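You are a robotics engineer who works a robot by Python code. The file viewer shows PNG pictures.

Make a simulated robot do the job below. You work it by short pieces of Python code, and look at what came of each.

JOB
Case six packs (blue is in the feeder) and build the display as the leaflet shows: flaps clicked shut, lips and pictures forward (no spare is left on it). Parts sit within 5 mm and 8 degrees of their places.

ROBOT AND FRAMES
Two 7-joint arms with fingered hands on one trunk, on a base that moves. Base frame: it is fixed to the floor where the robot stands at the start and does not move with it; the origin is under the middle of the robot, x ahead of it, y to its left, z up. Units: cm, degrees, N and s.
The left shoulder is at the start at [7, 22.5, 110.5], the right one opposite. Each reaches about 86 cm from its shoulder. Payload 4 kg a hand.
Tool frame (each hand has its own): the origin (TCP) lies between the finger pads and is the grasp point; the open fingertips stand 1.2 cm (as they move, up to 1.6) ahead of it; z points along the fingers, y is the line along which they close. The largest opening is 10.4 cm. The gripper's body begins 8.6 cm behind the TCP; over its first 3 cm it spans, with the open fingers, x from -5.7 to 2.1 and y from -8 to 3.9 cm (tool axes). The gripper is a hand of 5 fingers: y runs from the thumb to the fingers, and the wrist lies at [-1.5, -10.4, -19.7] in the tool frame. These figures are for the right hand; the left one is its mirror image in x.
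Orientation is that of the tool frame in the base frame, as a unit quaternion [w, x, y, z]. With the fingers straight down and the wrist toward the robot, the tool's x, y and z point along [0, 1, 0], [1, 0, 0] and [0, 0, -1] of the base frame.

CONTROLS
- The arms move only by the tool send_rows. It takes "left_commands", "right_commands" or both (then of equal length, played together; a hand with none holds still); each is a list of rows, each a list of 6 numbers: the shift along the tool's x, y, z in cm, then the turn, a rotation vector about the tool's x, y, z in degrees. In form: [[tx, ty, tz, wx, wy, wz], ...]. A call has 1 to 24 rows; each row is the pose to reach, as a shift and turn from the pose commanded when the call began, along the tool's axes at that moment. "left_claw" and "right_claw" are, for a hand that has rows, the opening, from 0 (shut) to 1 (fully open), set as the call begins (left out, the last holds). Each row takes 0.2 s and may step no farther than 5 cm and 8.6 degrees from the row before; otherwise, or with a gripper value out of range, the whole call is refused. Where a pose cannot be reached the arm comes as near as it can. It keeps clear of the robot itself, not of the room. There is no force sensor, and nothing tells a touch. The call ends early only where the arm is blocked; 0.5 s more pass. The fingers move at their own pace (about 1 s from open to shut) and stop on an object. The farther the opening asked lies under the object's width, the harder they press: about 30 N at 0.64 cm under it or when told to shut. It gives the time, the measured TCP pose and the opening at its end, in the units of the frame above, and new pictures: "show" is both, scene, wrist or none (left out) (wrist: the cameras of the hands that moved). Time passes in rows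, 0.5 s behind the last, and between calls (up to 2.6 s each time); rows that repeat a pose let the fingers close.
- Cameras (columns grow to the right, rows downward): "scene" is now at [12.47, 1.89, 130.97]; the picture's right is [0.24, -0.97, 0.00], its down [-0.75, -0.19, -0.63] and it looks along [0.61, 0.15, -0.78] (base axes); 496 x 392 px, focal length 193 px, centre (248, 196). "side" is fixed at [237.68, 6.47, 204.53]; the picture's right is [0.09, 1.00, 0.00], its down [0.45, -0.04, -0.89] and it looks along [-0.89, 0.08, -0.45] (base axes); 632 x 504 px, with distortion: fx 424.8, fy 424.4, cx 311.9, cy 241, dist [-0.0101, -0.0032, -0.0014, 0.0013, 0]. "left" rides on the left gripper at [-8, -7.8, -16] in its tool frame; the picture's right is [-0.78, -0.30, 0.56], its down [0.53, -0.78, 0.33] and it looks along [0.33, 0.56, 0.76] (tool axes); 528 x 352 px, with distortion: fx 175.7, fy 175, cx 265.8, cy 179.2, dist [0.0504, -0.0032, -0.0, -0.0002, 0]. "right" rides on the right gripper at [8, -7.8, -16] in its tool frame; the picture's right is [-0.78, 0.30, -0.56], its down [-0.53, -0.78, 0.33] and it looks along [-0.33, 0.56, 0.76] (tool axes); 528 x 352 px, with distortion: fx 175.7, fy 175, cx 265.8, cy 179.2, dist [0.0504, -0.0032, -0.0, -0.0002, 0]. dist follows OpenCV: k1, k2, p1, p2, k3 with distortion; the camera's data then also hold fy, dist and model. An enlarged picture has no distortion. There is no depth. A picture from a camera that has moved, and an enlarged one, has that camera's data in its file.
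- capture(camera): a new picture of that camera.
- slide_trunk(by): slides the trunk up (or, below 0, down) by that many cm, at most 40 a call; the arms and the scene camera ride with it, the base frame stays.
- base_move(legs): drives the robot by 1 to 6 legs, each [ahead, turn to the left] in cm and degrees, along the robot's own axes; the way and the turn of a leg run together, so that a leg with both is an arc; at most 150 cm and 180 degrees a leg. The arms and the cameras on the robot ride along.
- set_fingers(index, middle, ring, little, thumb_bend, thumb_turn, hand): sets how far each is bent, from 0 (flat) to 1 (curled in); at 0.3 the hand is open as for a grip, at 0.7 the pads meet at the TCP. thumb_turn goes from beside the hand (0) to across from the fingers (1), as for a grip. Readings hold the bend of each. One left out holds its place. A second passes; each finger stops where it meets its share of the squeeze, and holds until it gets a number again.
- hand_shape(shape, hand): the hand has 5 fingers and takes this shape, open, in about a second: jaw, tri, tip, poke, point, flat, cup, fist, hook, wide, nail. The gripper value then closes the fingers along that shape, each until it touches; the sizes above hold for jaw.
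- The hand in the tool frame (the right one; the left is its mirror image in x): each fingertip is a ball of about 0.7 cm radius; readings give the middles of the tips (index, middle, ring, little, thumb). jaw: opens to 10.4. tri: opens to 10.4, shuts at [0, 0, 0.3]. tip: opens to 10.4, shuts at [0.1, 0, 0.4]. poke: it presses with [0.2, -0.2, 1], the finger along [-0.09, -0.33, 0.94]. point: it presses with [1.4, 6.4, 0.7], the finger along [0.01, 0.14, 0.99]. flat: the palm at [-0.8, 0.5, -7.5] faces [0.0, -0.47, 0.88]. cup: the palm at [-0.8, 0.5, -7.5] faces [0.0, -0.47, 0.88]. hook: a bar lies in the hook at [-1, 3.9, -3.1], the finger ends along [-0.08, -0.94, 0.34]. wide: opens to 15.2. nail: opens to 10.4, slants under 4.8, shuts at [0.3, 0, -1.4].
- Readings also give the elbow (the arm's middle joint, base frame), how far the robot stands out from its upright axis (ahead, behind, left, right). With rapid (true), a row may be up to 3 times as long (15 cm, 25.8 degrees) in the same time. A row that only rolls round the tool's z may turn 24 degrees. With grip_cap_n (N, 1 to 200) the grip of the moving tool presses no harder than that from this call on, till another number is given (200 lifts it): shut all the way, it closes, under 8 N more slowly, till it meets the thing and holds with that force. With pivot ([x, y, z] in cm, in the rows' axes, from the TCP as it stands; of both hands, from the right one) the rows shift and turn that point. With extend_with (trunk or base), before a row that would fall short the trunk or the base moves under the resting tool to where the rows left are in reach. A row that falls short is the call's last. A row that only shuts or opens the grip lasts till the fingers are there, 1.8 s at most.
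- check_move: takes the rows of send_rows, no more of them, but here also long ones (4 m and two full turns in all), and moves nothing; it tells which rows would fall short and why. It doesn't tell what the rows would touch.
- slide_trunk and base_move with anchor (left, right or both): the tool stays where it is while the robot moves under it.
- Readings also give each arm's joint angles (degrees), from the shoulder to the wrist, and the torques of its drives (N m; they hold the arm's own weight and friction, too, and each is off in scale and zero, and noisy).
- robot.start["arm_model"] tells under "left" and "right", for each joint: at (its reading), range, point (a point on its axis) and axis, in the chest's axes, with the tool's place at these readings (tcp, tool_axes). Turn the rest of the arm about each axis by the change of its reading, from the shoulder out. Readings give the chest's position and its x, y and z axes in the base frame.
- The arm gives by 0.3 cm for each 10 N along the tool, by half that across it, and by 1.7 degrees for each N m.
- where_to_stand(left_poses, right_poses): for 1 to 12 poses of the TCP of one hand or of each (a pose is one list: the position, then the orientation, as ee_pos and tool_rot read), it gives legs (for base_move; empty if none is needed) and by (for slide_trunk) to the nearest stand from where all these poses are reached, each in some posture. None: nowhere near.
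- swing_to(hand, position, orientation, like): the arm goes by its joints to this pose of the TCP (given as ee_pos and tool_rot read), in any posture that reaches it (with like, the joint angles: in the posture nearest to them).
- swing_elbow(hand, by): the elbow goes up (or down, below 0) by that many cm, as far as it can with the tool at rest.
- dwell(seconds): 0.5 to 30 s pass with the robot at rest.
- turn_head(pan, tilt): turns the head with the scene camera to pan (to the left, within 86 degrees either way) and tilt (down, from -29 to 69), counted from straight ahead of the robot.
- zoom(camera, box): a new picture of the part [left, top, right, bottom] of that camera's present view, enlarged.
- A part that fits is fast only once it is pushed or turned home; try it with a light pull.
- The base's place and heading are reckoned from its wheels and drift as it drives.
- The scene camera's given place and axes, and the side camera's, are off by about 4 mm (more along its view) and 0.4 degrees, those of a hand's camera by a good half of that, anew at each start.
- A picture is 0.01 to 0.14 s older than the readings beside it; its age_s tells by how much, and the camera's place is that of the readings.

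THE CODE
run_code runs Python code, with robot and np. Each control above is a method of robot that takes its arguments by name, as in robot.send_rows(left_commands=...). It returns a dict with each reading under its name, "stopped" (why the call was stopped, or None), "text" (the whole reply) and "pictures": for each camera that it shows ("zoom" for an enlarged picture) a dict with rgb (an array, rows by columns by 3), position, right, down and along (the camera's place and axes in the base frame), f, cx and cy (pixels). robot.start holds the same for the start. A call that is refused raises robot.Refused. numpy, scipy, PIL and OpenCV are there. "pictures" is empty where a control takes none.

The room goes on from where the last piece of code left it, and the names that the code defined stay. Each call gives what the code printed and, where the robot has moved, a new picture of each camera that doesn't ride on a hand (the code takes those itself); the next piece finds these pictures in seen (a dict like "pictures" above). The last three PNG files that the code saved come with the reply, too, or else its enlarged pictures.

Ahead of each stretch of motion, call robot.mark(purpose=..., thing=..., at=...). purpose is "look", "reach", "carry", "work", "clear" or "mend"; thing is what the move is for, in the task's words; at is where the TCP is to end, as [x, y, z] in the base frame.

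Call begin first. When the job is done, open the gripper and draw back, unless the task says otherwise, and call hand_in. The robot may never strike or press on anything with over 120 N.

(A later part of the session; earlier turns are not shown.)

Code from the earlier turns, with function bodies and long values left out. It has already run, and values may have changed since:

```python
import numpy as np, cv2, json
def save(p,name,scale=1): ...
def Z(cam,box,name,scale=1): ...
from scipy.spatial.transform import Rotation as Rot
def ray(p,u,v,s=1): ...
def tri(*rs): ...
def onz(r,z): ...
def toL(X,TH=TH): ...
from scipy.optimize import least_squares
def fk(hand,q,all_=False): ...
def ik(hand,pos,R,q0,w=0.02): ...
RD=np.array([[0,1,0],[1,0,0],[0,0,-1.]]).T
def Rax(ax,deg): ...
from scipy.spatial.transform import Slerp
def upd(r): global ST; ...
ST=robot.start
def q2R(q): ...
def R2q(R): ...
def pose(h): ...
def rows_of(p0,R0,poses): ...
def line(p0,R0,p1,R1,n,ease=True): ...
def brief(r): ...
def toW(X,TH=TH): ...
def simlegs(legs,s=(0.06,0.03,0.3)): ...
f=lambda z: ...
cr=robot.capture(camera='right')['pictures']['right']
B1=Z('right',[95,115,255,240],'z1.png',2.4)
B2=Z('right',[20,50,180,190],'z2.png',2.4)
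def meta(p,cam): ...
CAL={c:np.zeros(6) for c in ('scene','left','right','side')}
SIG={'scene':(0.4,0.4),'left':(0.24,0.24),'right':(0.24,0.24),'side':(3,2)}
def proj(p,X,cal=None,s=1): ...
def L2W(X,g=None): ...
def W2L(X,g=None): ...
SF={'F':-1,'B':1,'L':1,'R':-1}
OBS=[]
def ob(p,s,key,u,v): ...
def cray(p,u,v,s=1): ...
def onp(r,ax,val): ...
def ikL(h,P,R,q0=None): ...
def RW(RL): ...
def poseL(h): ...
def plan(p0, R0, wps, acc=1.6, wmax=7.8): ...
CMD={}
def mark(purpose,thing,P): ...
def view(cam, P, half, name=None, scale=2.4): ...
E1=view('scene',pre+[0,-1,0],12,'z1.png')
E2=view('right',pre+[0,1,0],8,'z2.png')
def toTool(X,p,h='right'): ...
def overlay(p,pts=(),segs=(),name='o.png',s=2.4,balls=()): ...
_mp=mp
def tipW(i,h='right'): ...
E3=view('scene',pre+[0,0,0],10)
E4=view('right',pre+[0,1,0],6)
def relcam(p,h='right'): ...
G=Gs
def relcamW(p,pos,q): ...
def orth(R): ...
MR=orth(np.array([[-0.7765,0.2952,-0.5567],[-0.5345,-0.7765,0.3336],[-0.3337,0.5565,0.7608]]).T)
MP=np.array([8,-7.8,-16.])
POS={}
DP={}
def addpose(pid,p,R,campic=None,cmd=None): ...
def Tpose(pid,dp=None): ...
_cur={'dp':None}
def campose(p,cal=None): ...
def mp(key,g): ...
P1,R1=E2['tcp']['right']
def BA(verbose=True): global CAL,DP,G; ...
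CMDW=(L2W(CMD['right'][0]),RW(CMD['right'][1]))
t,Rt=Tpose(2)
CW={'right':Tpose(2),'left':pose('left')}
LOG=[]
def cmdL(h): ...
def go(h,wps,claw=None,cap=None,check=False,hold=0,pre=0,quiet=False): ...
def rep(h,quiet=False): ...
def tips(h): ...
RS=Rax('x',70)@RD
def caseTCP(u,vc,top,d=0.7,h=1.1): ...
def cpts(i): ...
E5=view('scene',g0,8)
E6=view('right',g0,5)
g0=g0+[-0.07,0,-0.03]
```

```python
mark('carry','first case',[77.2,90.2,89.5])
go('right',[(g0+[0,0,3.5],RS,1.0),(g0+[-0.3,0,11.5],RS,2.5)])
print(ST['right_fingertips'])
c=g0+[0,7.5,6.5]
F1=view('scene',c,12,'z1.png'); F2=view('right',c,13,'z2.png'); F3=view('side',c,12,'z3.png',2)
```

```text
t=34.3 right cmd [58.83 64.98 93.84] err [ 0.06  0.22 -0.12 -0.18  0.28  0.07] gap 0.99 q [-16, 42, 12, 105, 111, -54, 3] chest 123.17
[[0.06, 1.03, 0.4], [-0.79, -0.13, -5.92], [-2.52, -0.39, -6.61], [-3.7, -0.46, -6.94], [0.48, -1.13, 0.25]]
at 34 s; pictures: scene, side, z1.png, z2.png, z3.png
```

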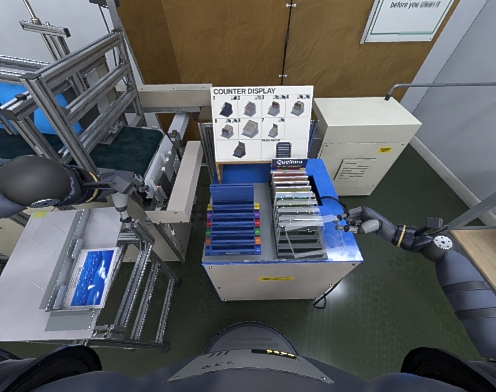

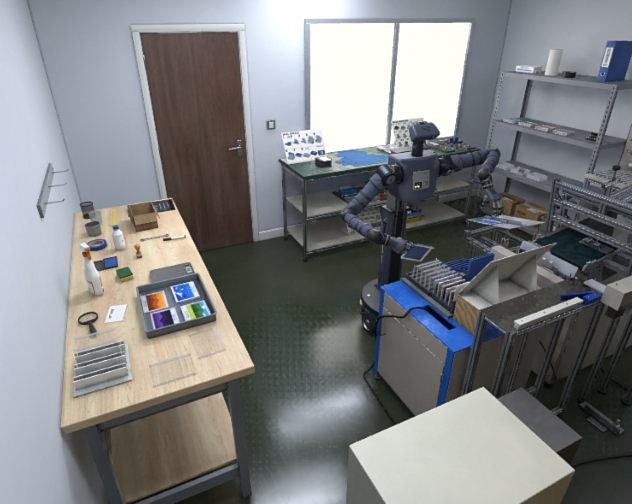

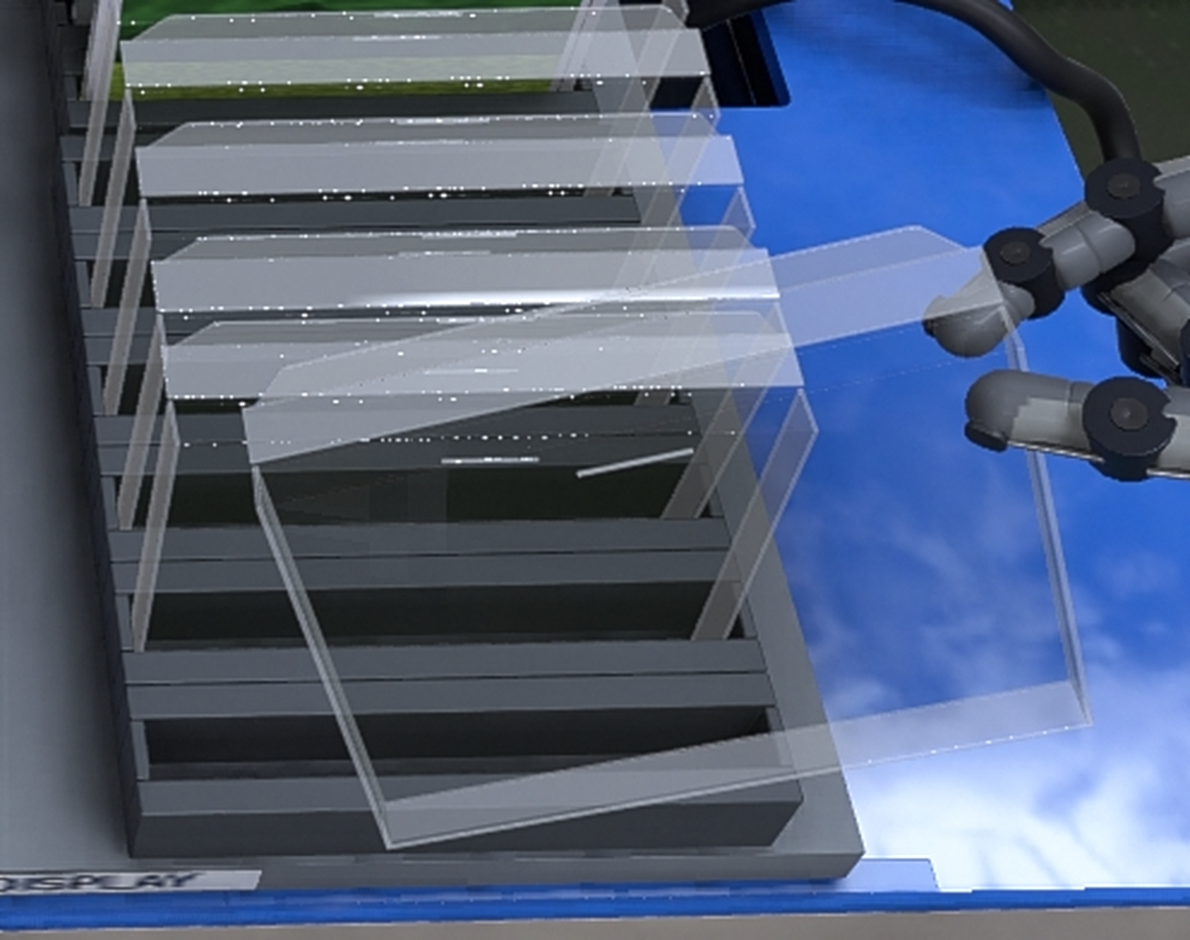

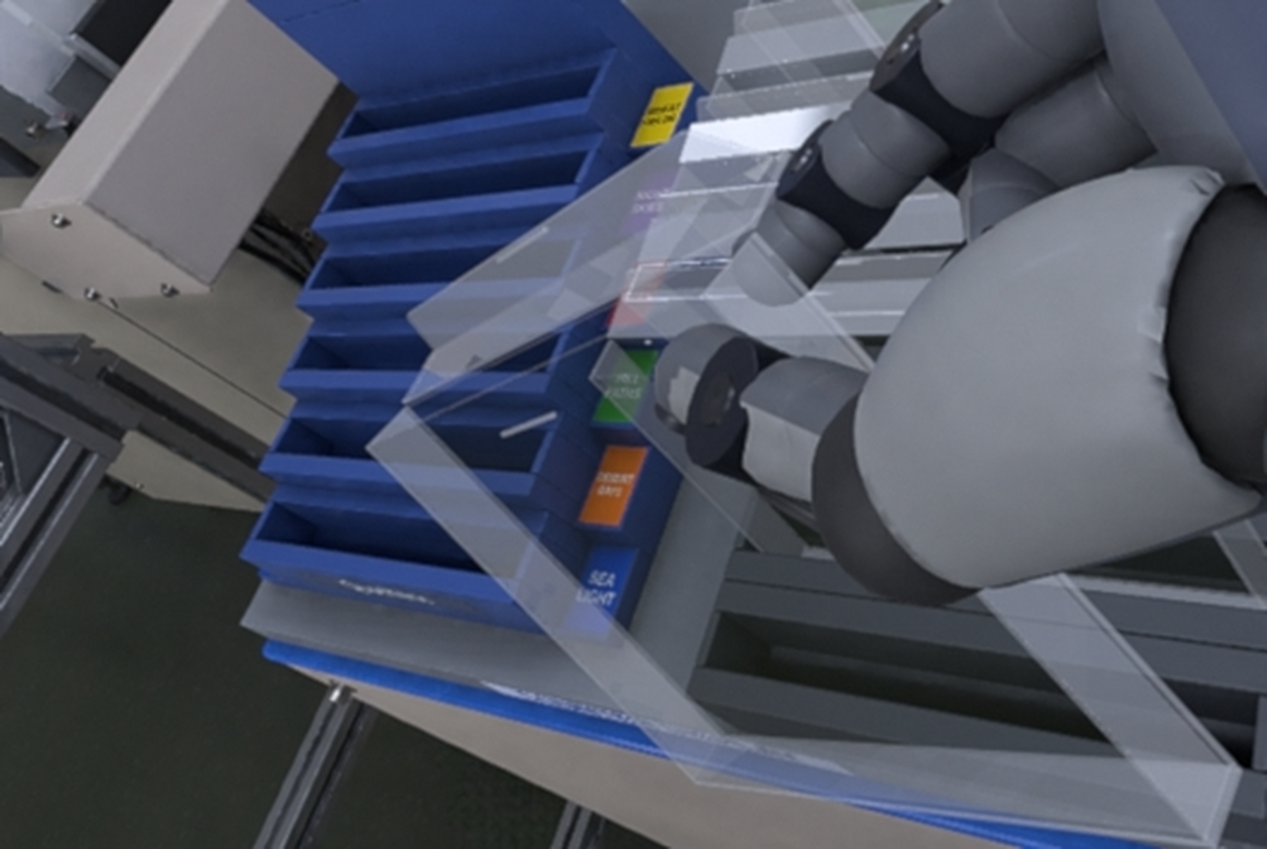

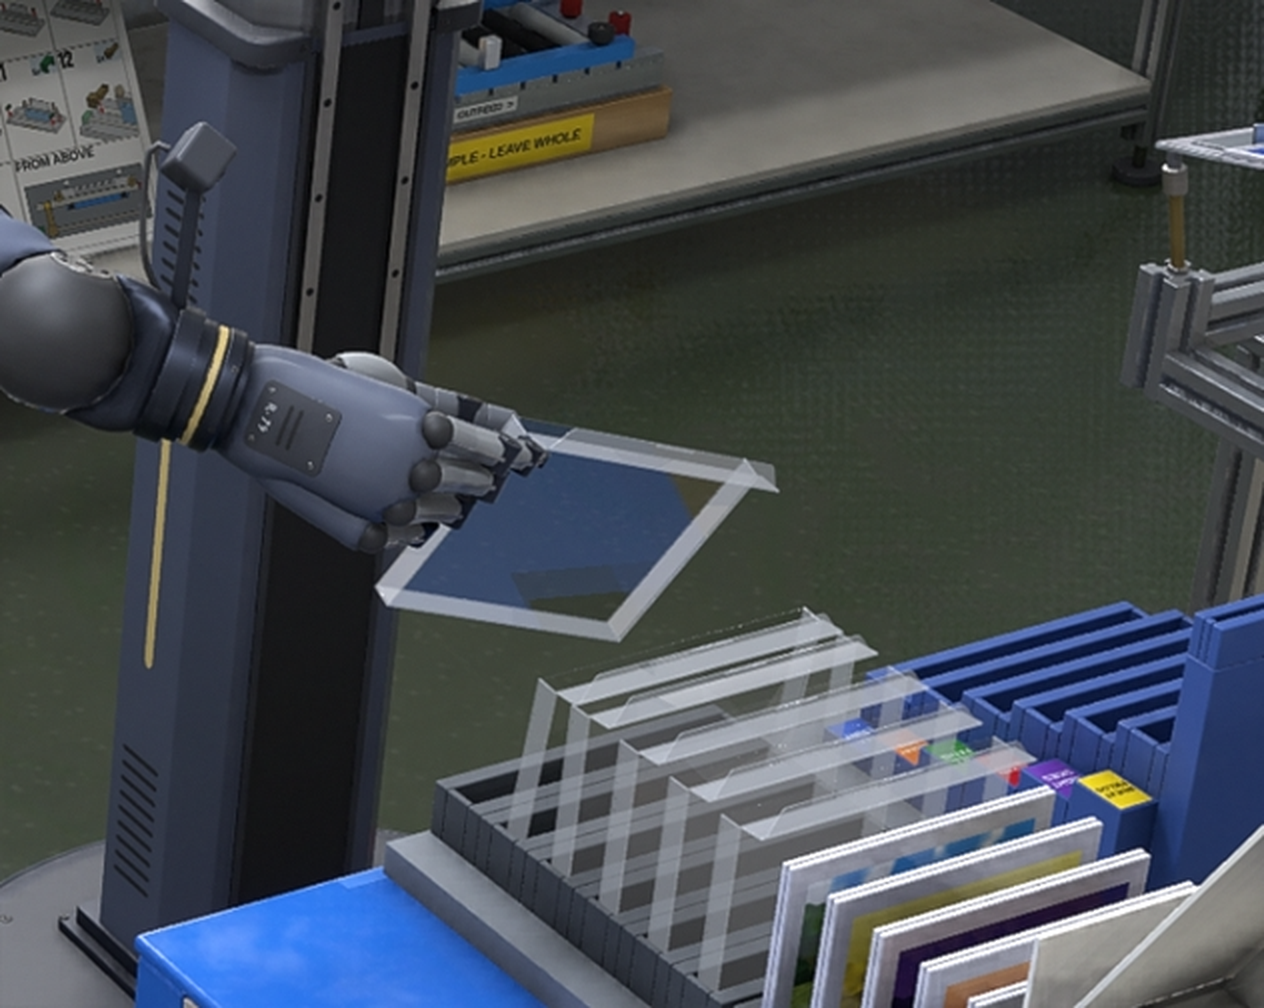

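```python
def boxpt(k,dims):
    hd,hw,H=dims   # origin: middle of the bottom
    return np.array([SF[k[1]]*hd,SF[k[2]]*hw,H if k[0]=='t' else 0.])
def fitbox(obs,dims,P0,R0=np.eye(3),freeH=False,camfree=True):
    def res(x):
        R=Rot.from_rotvec(np.radians(x[3:6])).as_matrix()@R0; d=(dims[0],dims[1],dims[2]+(x[6] if freeH else 0)); r=[]
        for p,s,pts in obs:
            X=np.array([boxpt(k,d) for k in pts])@R.T+x[:3]
            if p['cam']=='right' and camfree: X=X+x[7:10]
            r.append(((proj(p,L2W(X),s=s)-np.array(list(pts.values())))/(1.5 if p['cam']!='right' else 2.5)).ravel())
        return np.concatenate(r+[[x[6]*1e-2],x[7:10]/0.1])
    s=least_squares(res,np.r_[P0,np.zeros(7)],loss='soft_l1',f_scale=2.); x=s.x
    sd=np.sqrt(np.diag(np.linalg.pinv(s.jac.T@s.jac)))
    R=Rot.from_rotvec(np.radians(x[3:6])).as_matrix()@R0
    print('bottom',x[:3],'rot',np.degrees(Rot.from_matrix(R).as_rotvec()),'H',round(dims[2]+x[6],2),'sd',sd[:7],'res',np.round(s.fun[:-4]).astype(int).tolist())
    return x[:3],R
CD=(0.67,7.94,11.75)
Pc,Rc=fitbox([(F1,2.4,{'tBL':(251,462),'tFL':(259,503),'tBR':(1007,304),'tFR':(1022,345),'bFL':(390,848),'bBL':(384,803),'bFR':(1094,724),'bBR':(1078,679)}),
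 (F2,2.4,{'tFL':(367,448),'tBL':(403,409),'tFR':(588,377),'bFR':(1211,846),'bBR':(1241,769),'bFL':(693,782),'bBL':(722,733)}),
 (F3,2,{'tFL':(746,461),'bBL':(620,641),'bFL':(612,622),'bBR':(386,606),'bFR':(376,587),'tFR':(514,417)})],CD,[58,70,83],freeH=True)
print('tips in case frame',(tips('right')[[0,4]]-Pc)@Rc)
print('case 2 top', onp(cray(F1,818,431,2.4),2,G['cz']),onp(cray(F1,179,445,2.4),2,G['cz']),'nominal',mp(('case',1,'FR'),G))
```

```text
bottom [55.39 68.55 81.8 ] rot [-21.61  18.05  -3.04] H 11.58 sd [0.02 0.02 0.04 0.12 0.21 0.11 0.04] res [1, 1, -1, 3, -1, -1, 2, 1, -1, -1, -1, -1, 2, 0, -1, 0, -1, -1, 1, -2, 44, -34, -1, 2, -2, 1, 0, 1, 1, 1, 0, -2, 1, 2, -2, 2, 2, 0, 1, 0, 0, -2]
tips in case frame [[ 1.09 -7.42 10.82]
 [-1.09 -7.56 10.54]]
case 2 top [63.25 64.68 83.35] [63.22 80.47 83.35] nominal [np.float64(62.12527873002544), np.float64(64.60493120889318), np.float64(83.3512623085394)]
at 34 s; pictures: none, as the robot has not moved
```

```python
upd(robot.dwell(seconds=1.5)); print(ST['right_fingertips'],ST['right_bend'],ST['right_finger_gap'])
def boxsegs(P,R,d):
    c={k:boxpt(k,d)@R.T+P for k in [a+b+e for a in 'tb' for b in 'FB' for e in 'LR']}
    return [(c[a],c[b]) for a in c for b in c if a<b and sum(x!=y for x,y in zip(a,b))==1]
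CD=(0.67,7.94,11.6)
F4=view('scene',c,12); overlay(F4,segs=boxsegs(Pc,Rc,CD),name='z1.png')
```

```text
[[0.06, 1.03, 0.4], [-0.79, -0.13, -5.92], [-2.52, -0.39, -6.61], [-3.7, -0.46, -6.94], [0.3, -1.22, 0.25]] [0.67, 1.0, 1.0, 1.0, 0.66, 1.0] 0.9
at 36 s; pictures: scene, side, z1.png
```

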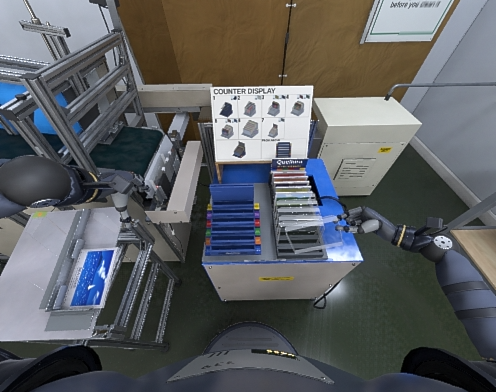

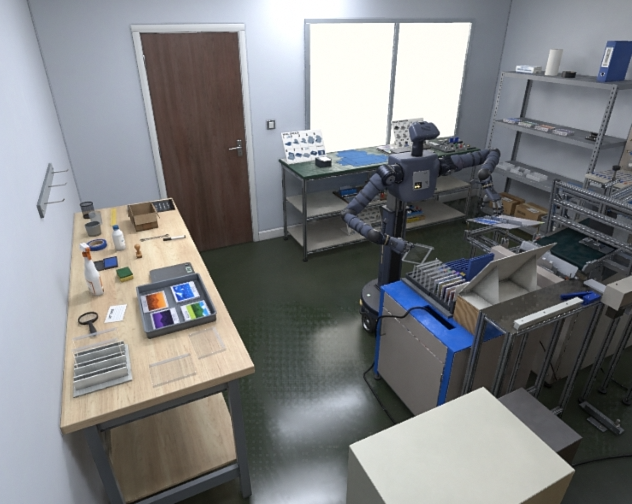

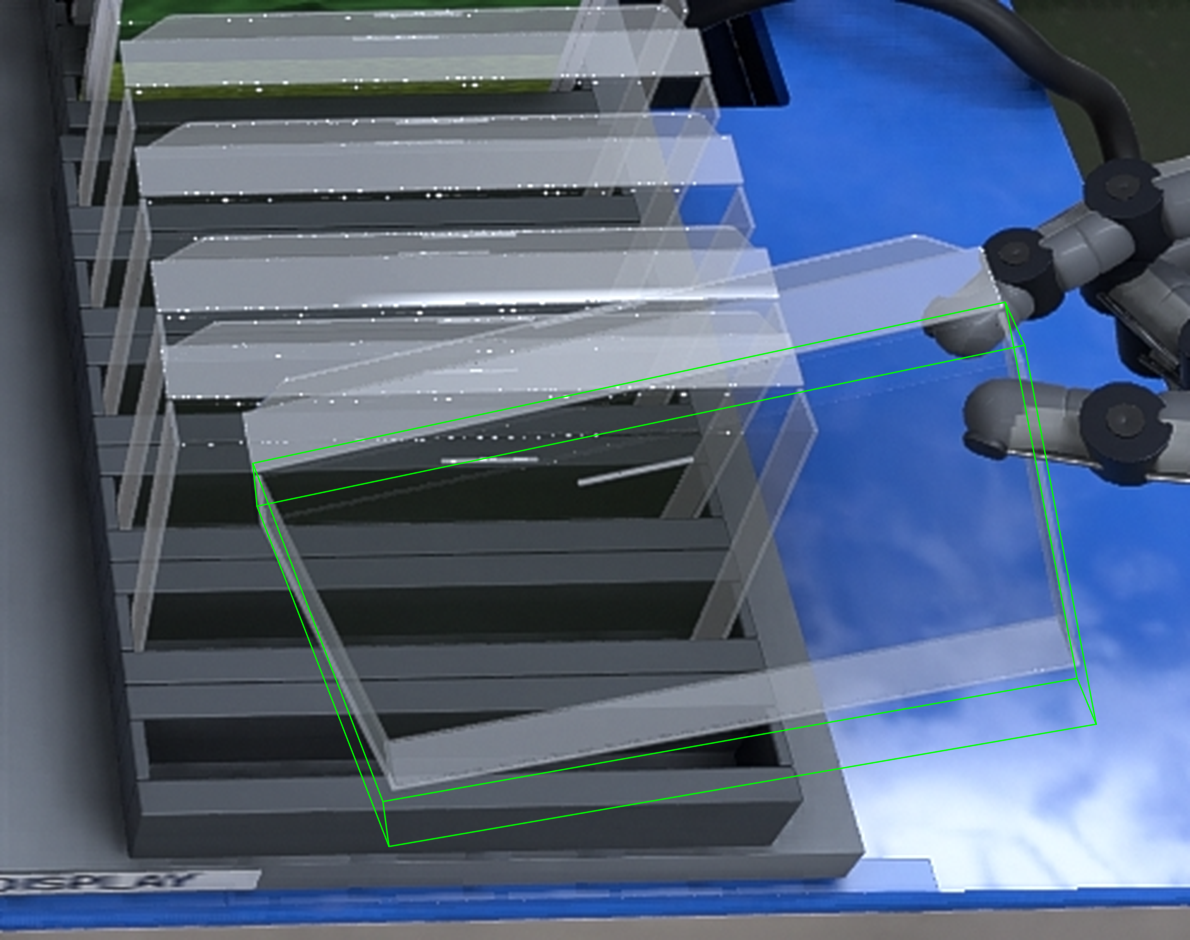

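```python
for i in range(3):
    upd(robot.dwell(seconds=0.6)); print(ST['time'],ST['right_fingertips'][0],ST['right_fingertips'][4],ST['right_bend'],ST['right_finger_gap'])
F4=view('scene',c,12,'z1.png'); F5=view('right',c,13,'z2.png'); F6=view('side',c,12,'z3.png',2)
```

```text
36.4 [0.06, 1.03, 0.4] [0.05, -1.2, 0.31] [0.67, 1.0, 1.0, 1.0, 0.66, 1.0] 0.95
37.0 [0.06, 1.03, 0.4] [-0.04, -1.21, 0.32] [0.67, 1.0, 1.0, 1.0, 0.66, 1.0] 0.95
37.6 [0.06, 1.03, 0.4] [-0.04, -1.21, 0.32] [0.67, 1.0, 1.0, 1.0, 0.66, 1.0] 0.95
at 38 s; pictures: scene, side, z1.png, z2.png, z3.png
```

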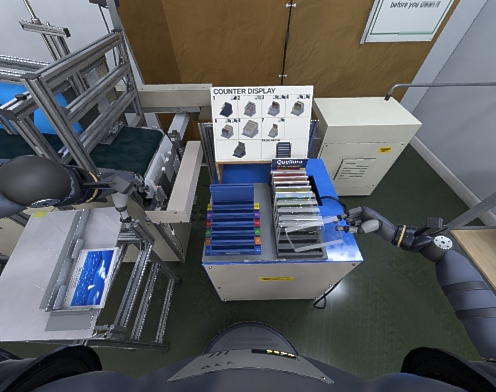

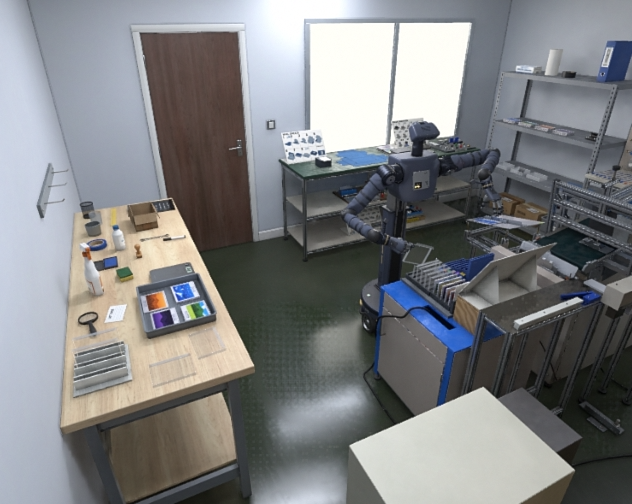

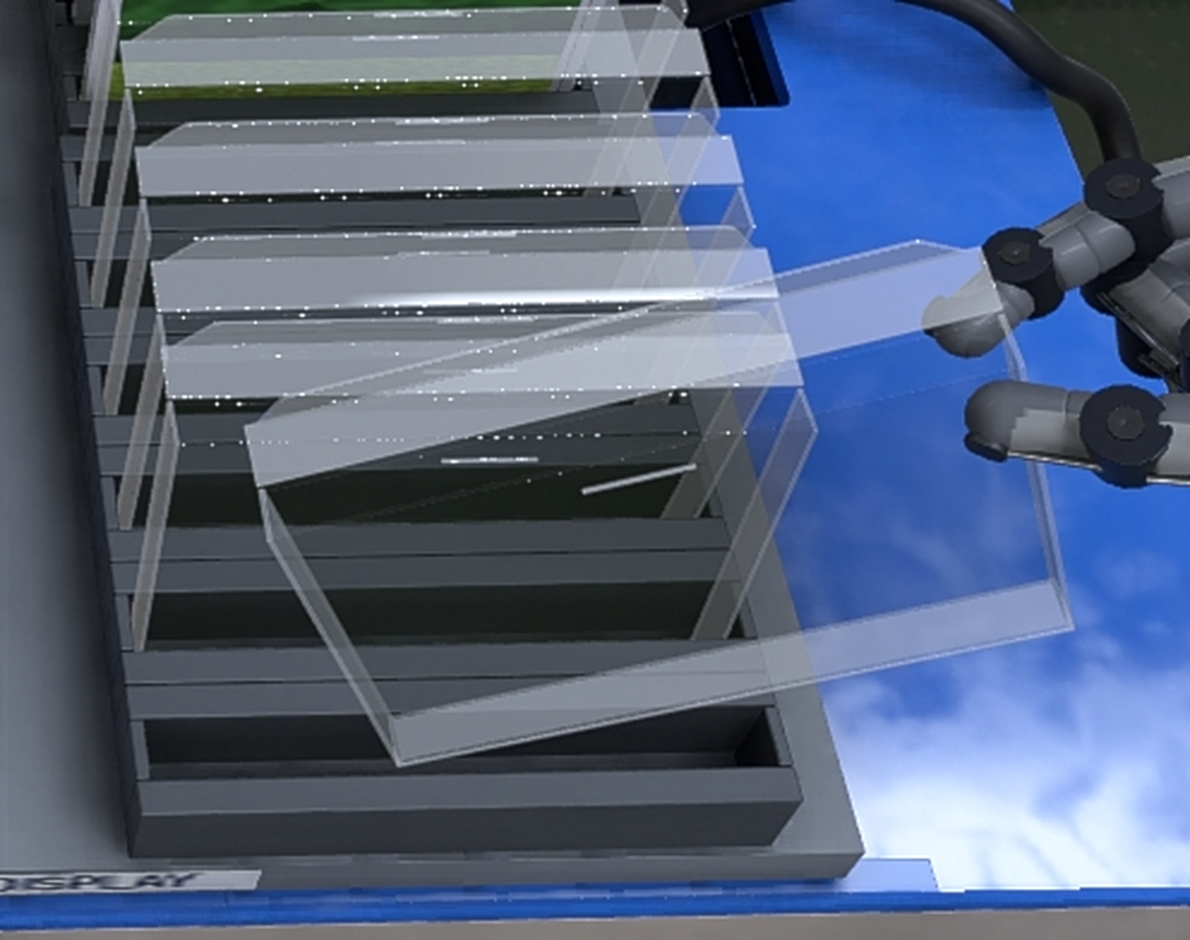

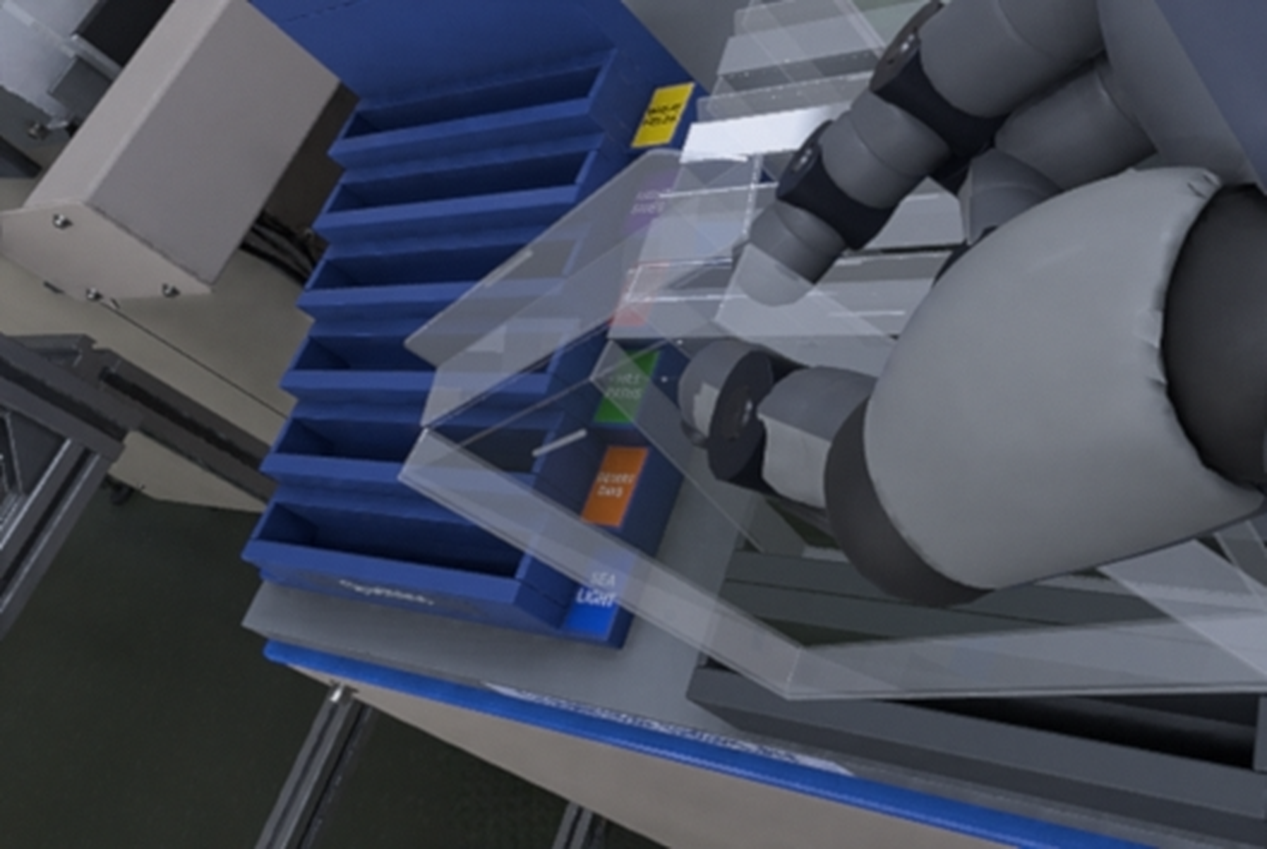

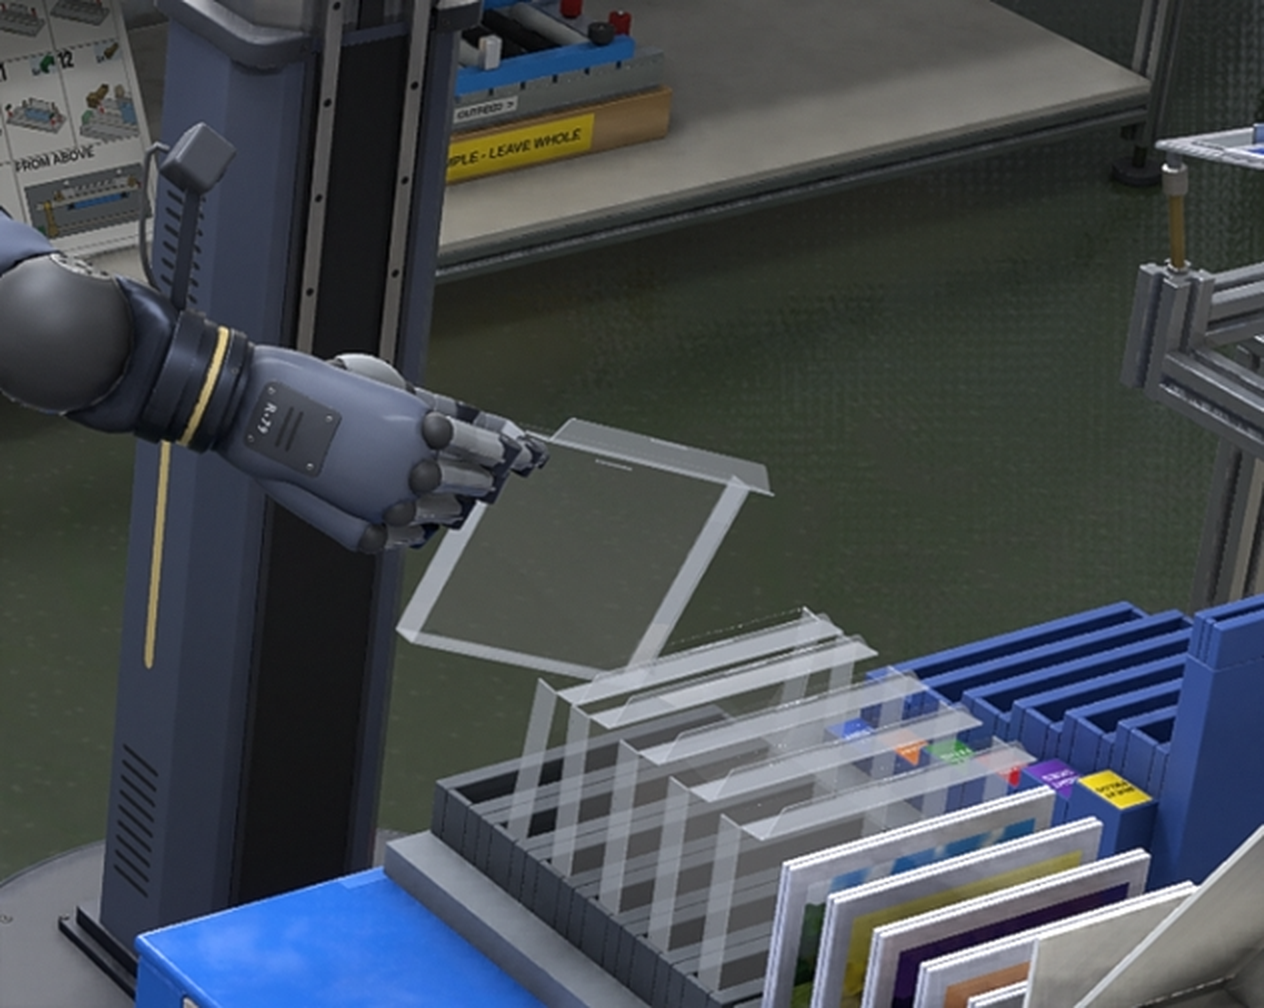

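```python
Pc,Rc=fitbox([(F4,2.4,{'tBL':(259,488),'tFL':(268,538),'tBR':(1003,311),'bFL':(400,766),'bBL':(394,717),'bFR':(1075,627),'bBR':(1058,578)}),
 (F5,2.4,{'tFL':(400,478),'tBL':(424,428),'bFL':(788,697),'bBL':(803,648)}),
 (F6,2,{'bBR':(410,643),'bFR':(397,629),'tBL':(749,487),'tFL':(733,477)})],CD,[58,70,83],freeH=True)
print('tips in case frame',(tips('right')[[0,4]]-Pc)@Rc)
print(Rot.from_matrix(Rc).as_euler('xyz',degrees=True))
```

```text
bottom [58.05 67.74 80.88] rot [-24.13   3.78  -0.04] H 11.62 sd [0.02 0.02 0.04 0.12 0.18 0.11 0.05] res [0, 0, 0, 1, 1, 0, 0, 0, -2, 0, 1, 1, -1, -1, -1, -1, 1, -1, 0, 1, 1, 0, 1, 0, -1, 0, 2, 1, 1, -1]
tips in case frame [[ 1.02 -7.45 10.87]
 [-1.21 -7.49 10.63]]
[-24.17   3.66  -0.82]
at 38 s; pictures: none, as the robot has not moved
```

```python
p0,R0=cmdL('right')
HELD=((Pc-p0)@R0,R0.T@Rc)     # held thing's pose in the tool frame
def tcp_for(Pobj,Robj,H=None):
    H=H or HELD; R=Robj@H[1].T; return np.array(Pobj)-R@H[0],R
def held(H=None):
    H=H or HELD; p,R=cmdL('right'); return p+R@H[0],R@H[1]
def pocket(i): return np.array([G['u0']+i*G['pitch'],G['v0'],G['z0']+i*G['rise']])
Pt,Rt=tcp_for(pocket(5)+[-0.3,0,0],Rax('x',-6.5)); print(Pt,Rt[:,2])
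Pt[2]=98.3
R1=Slerp([0,1],Rot.from_matrix([R0,Rt]))(0.4).as_matrix()
wps=[(np.array([58.8,67,99]),R1,2.2,4),(np.array([61,80,99]),Rt,2.5,5),(Pt,Rt,2.5)]
if go('right',wps,check=True):
    go('right',wps,claw=0,cap=24,hold=3)
print(ST['right_fingertips'][0],ST['right_fingertips'][4])
Pe,Re=held(); c=Pe+[0,0,3.5]
F1=view('scene',c,13); F2=view('right',c,14); F3=view('left',c,14)
for p,n in ((F1,'z1.png'),(F2,'z2.png'),(F3,'z3.png')): save(p,n,2.4)
print(Pe)
```

```text
[76.9  91.22 92.78] [ 0.01  1.   -0.04]
17 rows; every row is in reach
t=41.7 right cmd [76.9  91.22 98.3 ] err [ 0.17  0.1  -0.15 -0.18 -0.13 -0.11] gap 0.79 q [22, 11, -20, 82, 96, -37, 10] chest 123.19
[0.11, 1.1, 0.44] [0.13, -1.1, 0.22]
[76.91 97.79 86.76]
at 42 s; pictures: scene, side, z1.png, z2.png, z3.png
```

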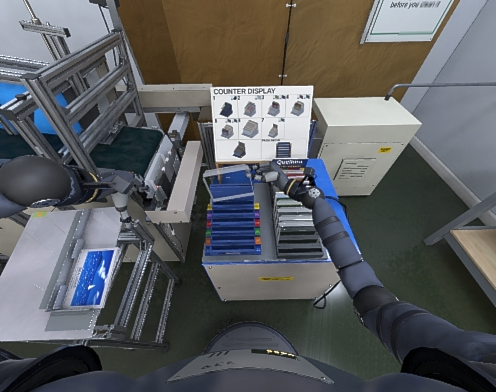

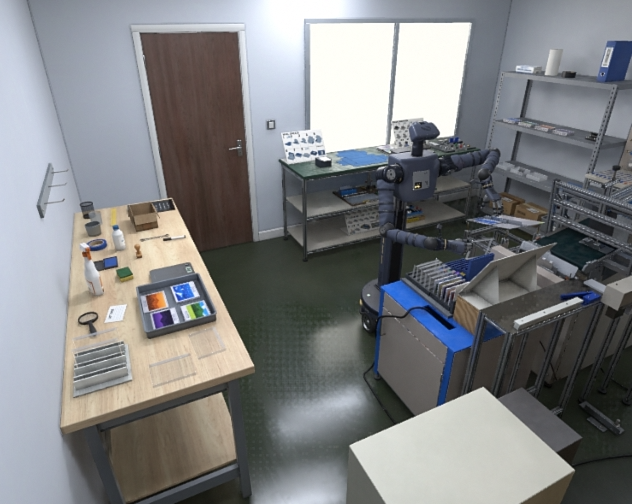

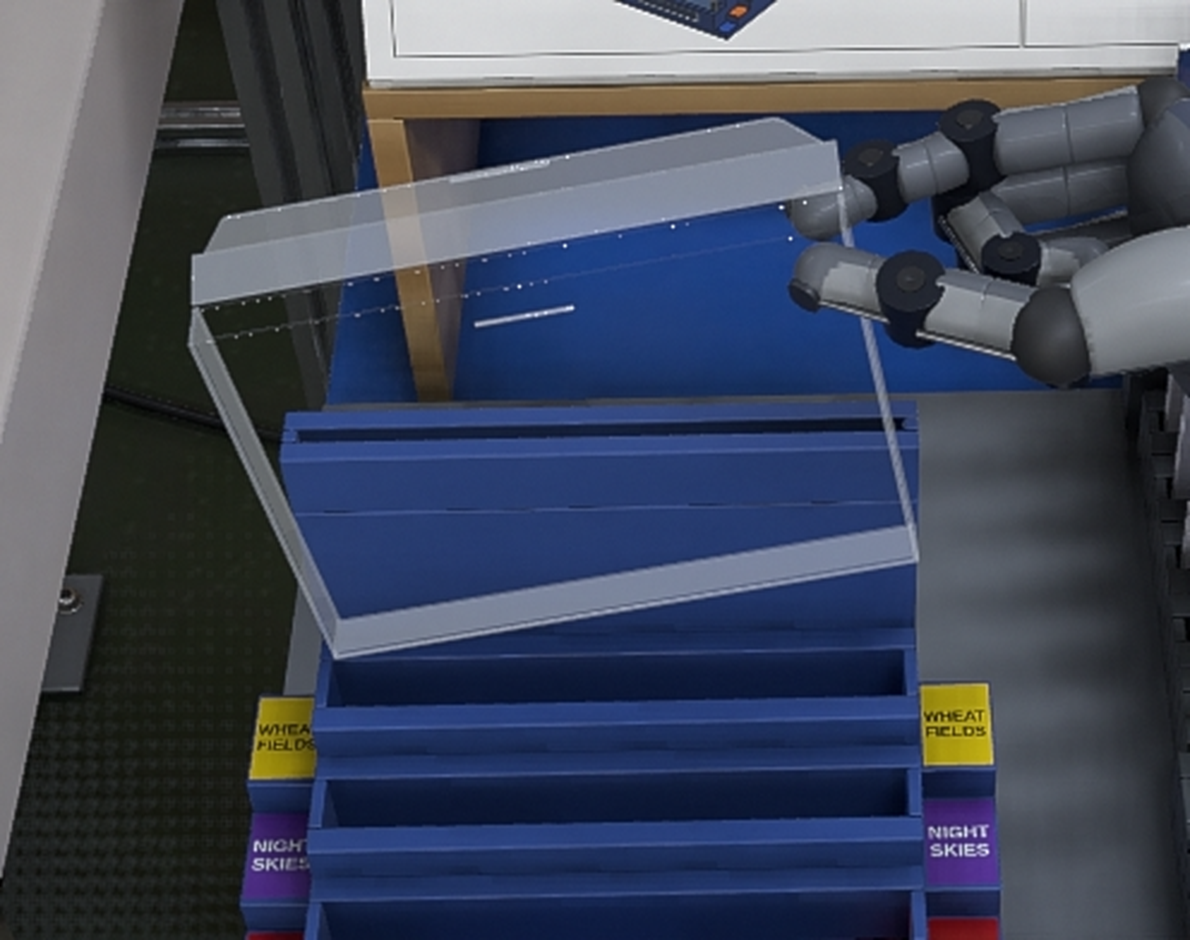

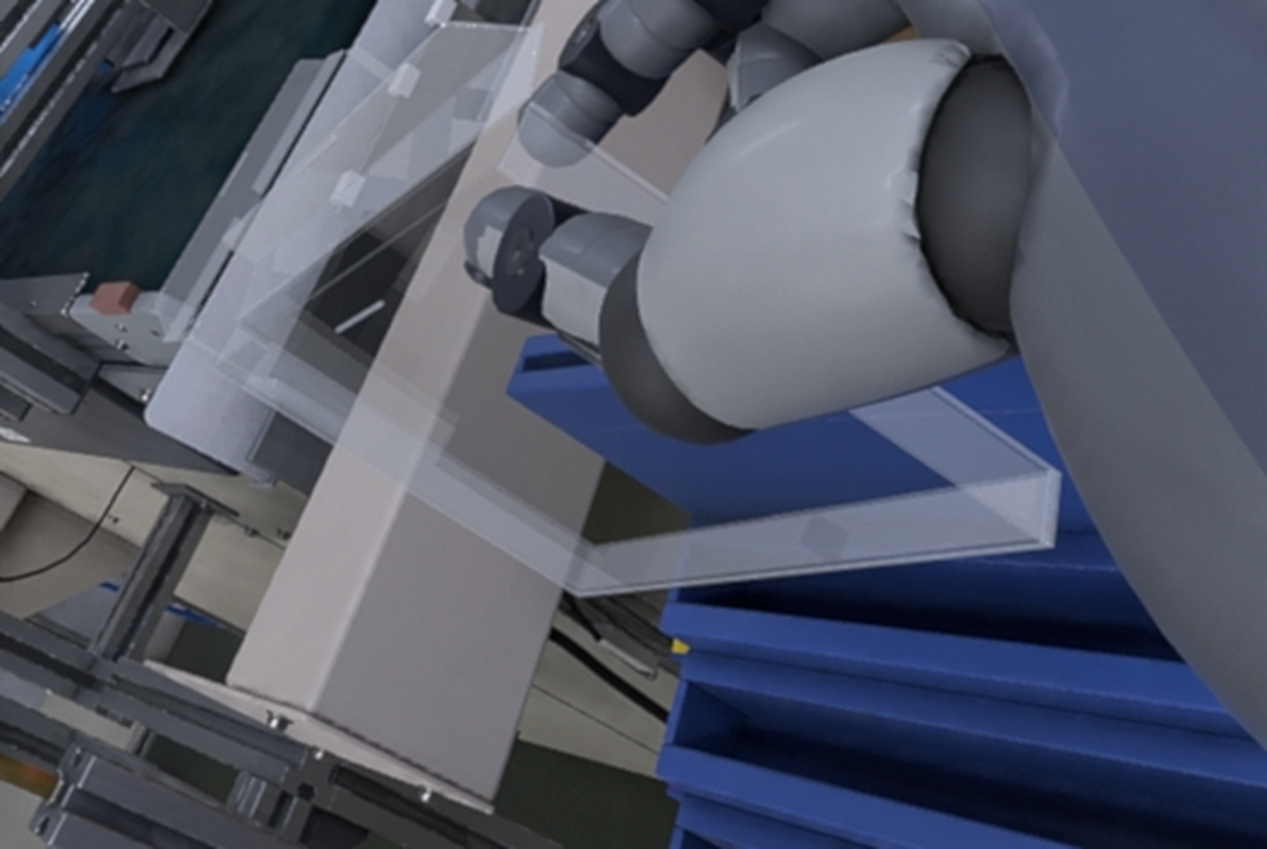

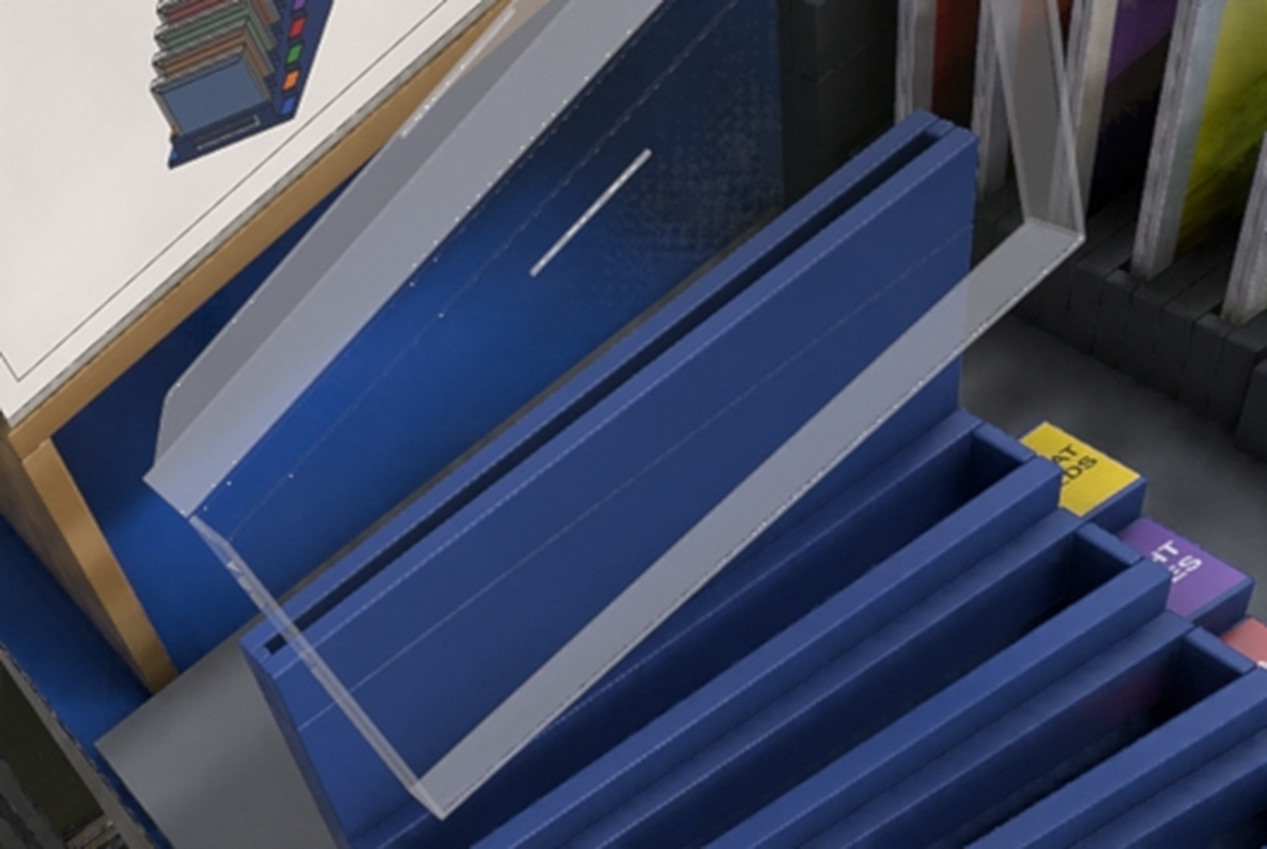

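```python
Pc,Rc=fitbox([(F1,2.4,{'tBL':(192,307),'tFL':(189,345),'tBR':(842,190),'bFL':(335,658),'bBL':(337,621),'bFR':(917,559),'bBR':(912,523)}),
 (F2,2.4,{'bFL':(579,598),'bBL':(590,547),'bFR':(1055,547),'bBR':(1061,470),'tFR':(499,170)}),
 (F3,2.4,{'bFL':(443,821),'bBL':(413,780),'bFR':(1086,238),'bBR':(1028,218),'tBL':(188,518)})],CD,Pe,freeH=True)
print('tips in case frame',(tips('right')[[0,4]]-Pc)@Rc)
print(Rot.from_matrix(Rc).as_euler('xyz',degrees=True))
def pksegs(i):
    c=[mp(('pk',i,k),G) for k in('FL','FR','BR','BL')]; return [(c[j],c[(j+1)%4]) for j in range(4)]
for p,n in ((F1,'z1.png'),(F3,'z3.png')): overlay(p,segs=boxsegs(Pc,Rc,CD)+pksegs(5),name=n)
print(pocket(5))
```

```text
bottom [76.1  97.23 86.45] rot [-9.16  2.96  3.22] H 11.6 sd [0.03 0.01 0.03 0.1  0.22 0.12 0.04] res [0, 0, -1, 0, 0, 1, 0, 0, 0, 0, 2, 1, 2, 0, 0, 0, 2, 0, -1, 0, 0, 1, 0, -1, -1, -2, -2, 6, -2, -1, 0, 0, 1, -1]
tips in case frame [[ 0.93 -7.49 11.04]
 [-1.26 -7.55 10.79]]
[-9.08  3.2   2.97]
[77.21 97.79 81.25]
at 42 s; pictures: z1.png, z3.png
```

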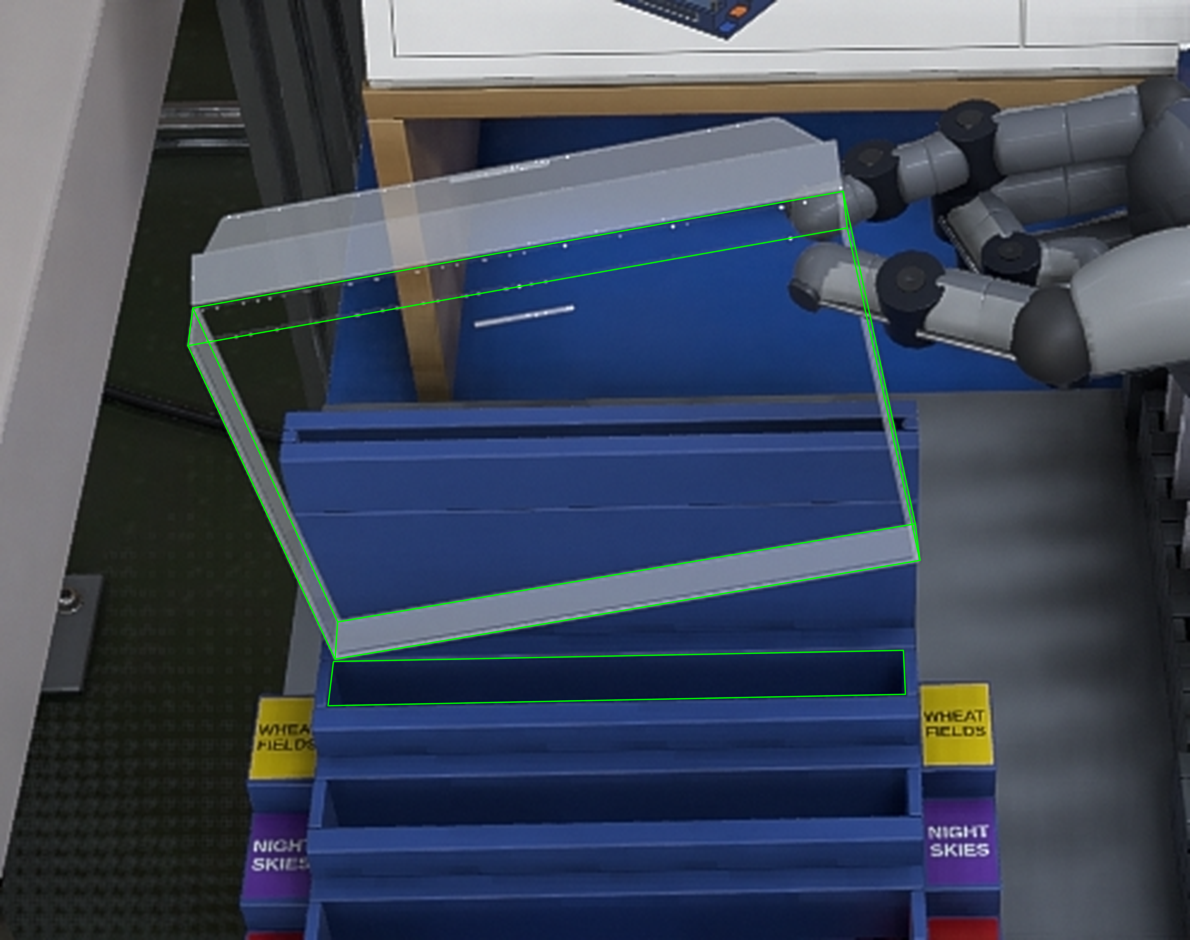

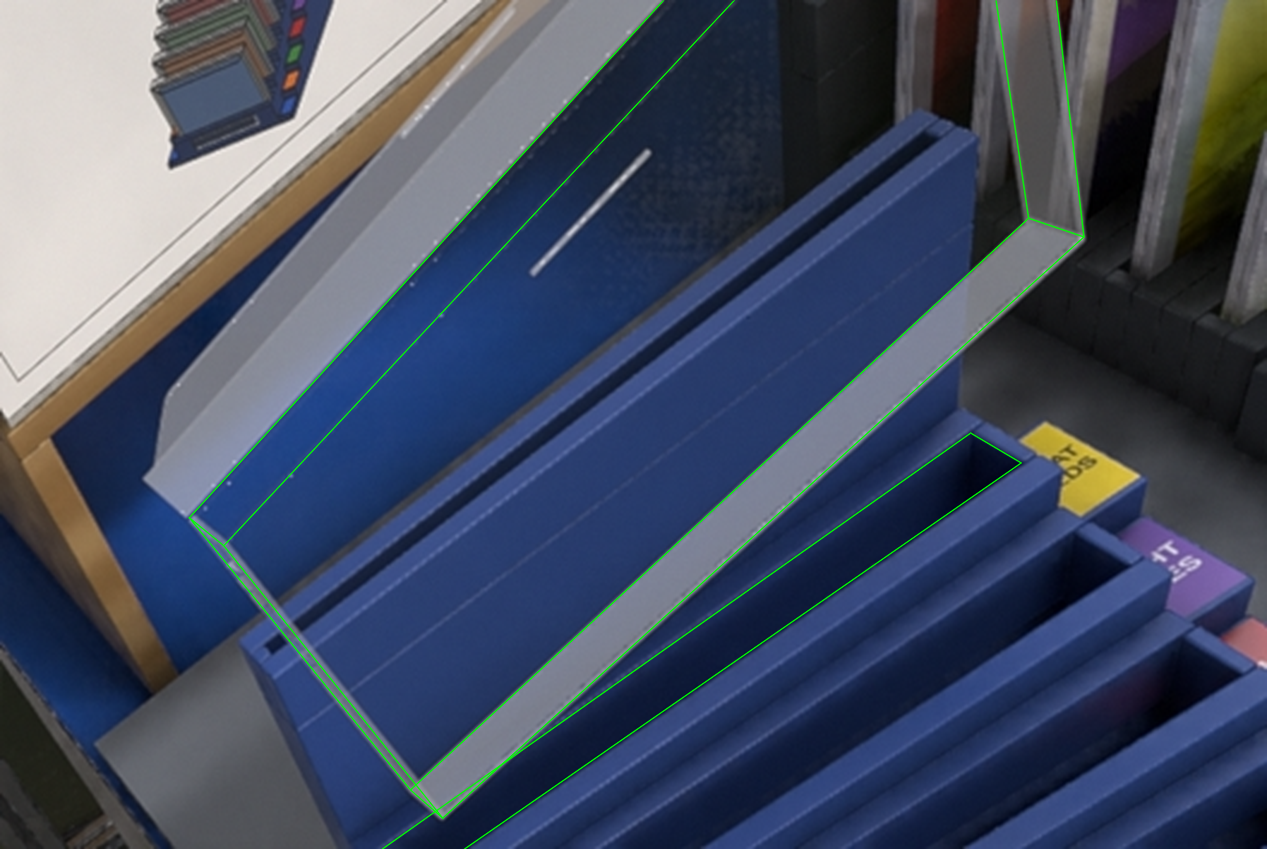

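```python
p0,R0=cmdL('right'); HELD=((Pc-p0)@R0,R0.T@Rc)
def corner_pose(corner,roll,loc=np.array([0,7.94,0])):
    R=Rax('x',roll); return np.array(corner)-R@loc,R
pk=pocket(5)
Pt,Rt=tcp_for(*corner_pose(pk+[0,8.17-0.36,0.6],-8)); print(Pt,Rt[:,2])
go('right',[(Pt,Rt,0.9)],hold=4)
print(ST['right_fingertips'][0],ST['right_fingertips'][4])
Pe,Re=held(); c=Pe+[0,0,3]
def shots(c,segs,half=(11,14,12),cams=('scene','right','left')):
    out=[]
    for i,(cam,h) in enumerate(zip(cams,half)):
        p=view(cam,c,h); out.append(p); overlay(p,segs=segs,name=f'z{i+1}.png')
    return out
F1,F2,F3=shots(c,[])
print(Pe)
```

```text
[77.04 91.48 94.7 ] [ 0.06  1.   -0.02]
t=43.6 right cmd [77.04 91.48 94.7 ] err [-0.01 -0.01 -0.13 -0.33  0.27  0.09] gap 0.75 q [19, 8, -19, 77, 105, -35, -6] chest 123.13
[0.15, 1.02, 0.38] [0.13, -1.1, 0.22]
[77.21 97.74 82.95]
at 44 s; pictures: scene, side, z1.png, z2.png, z3.png
```

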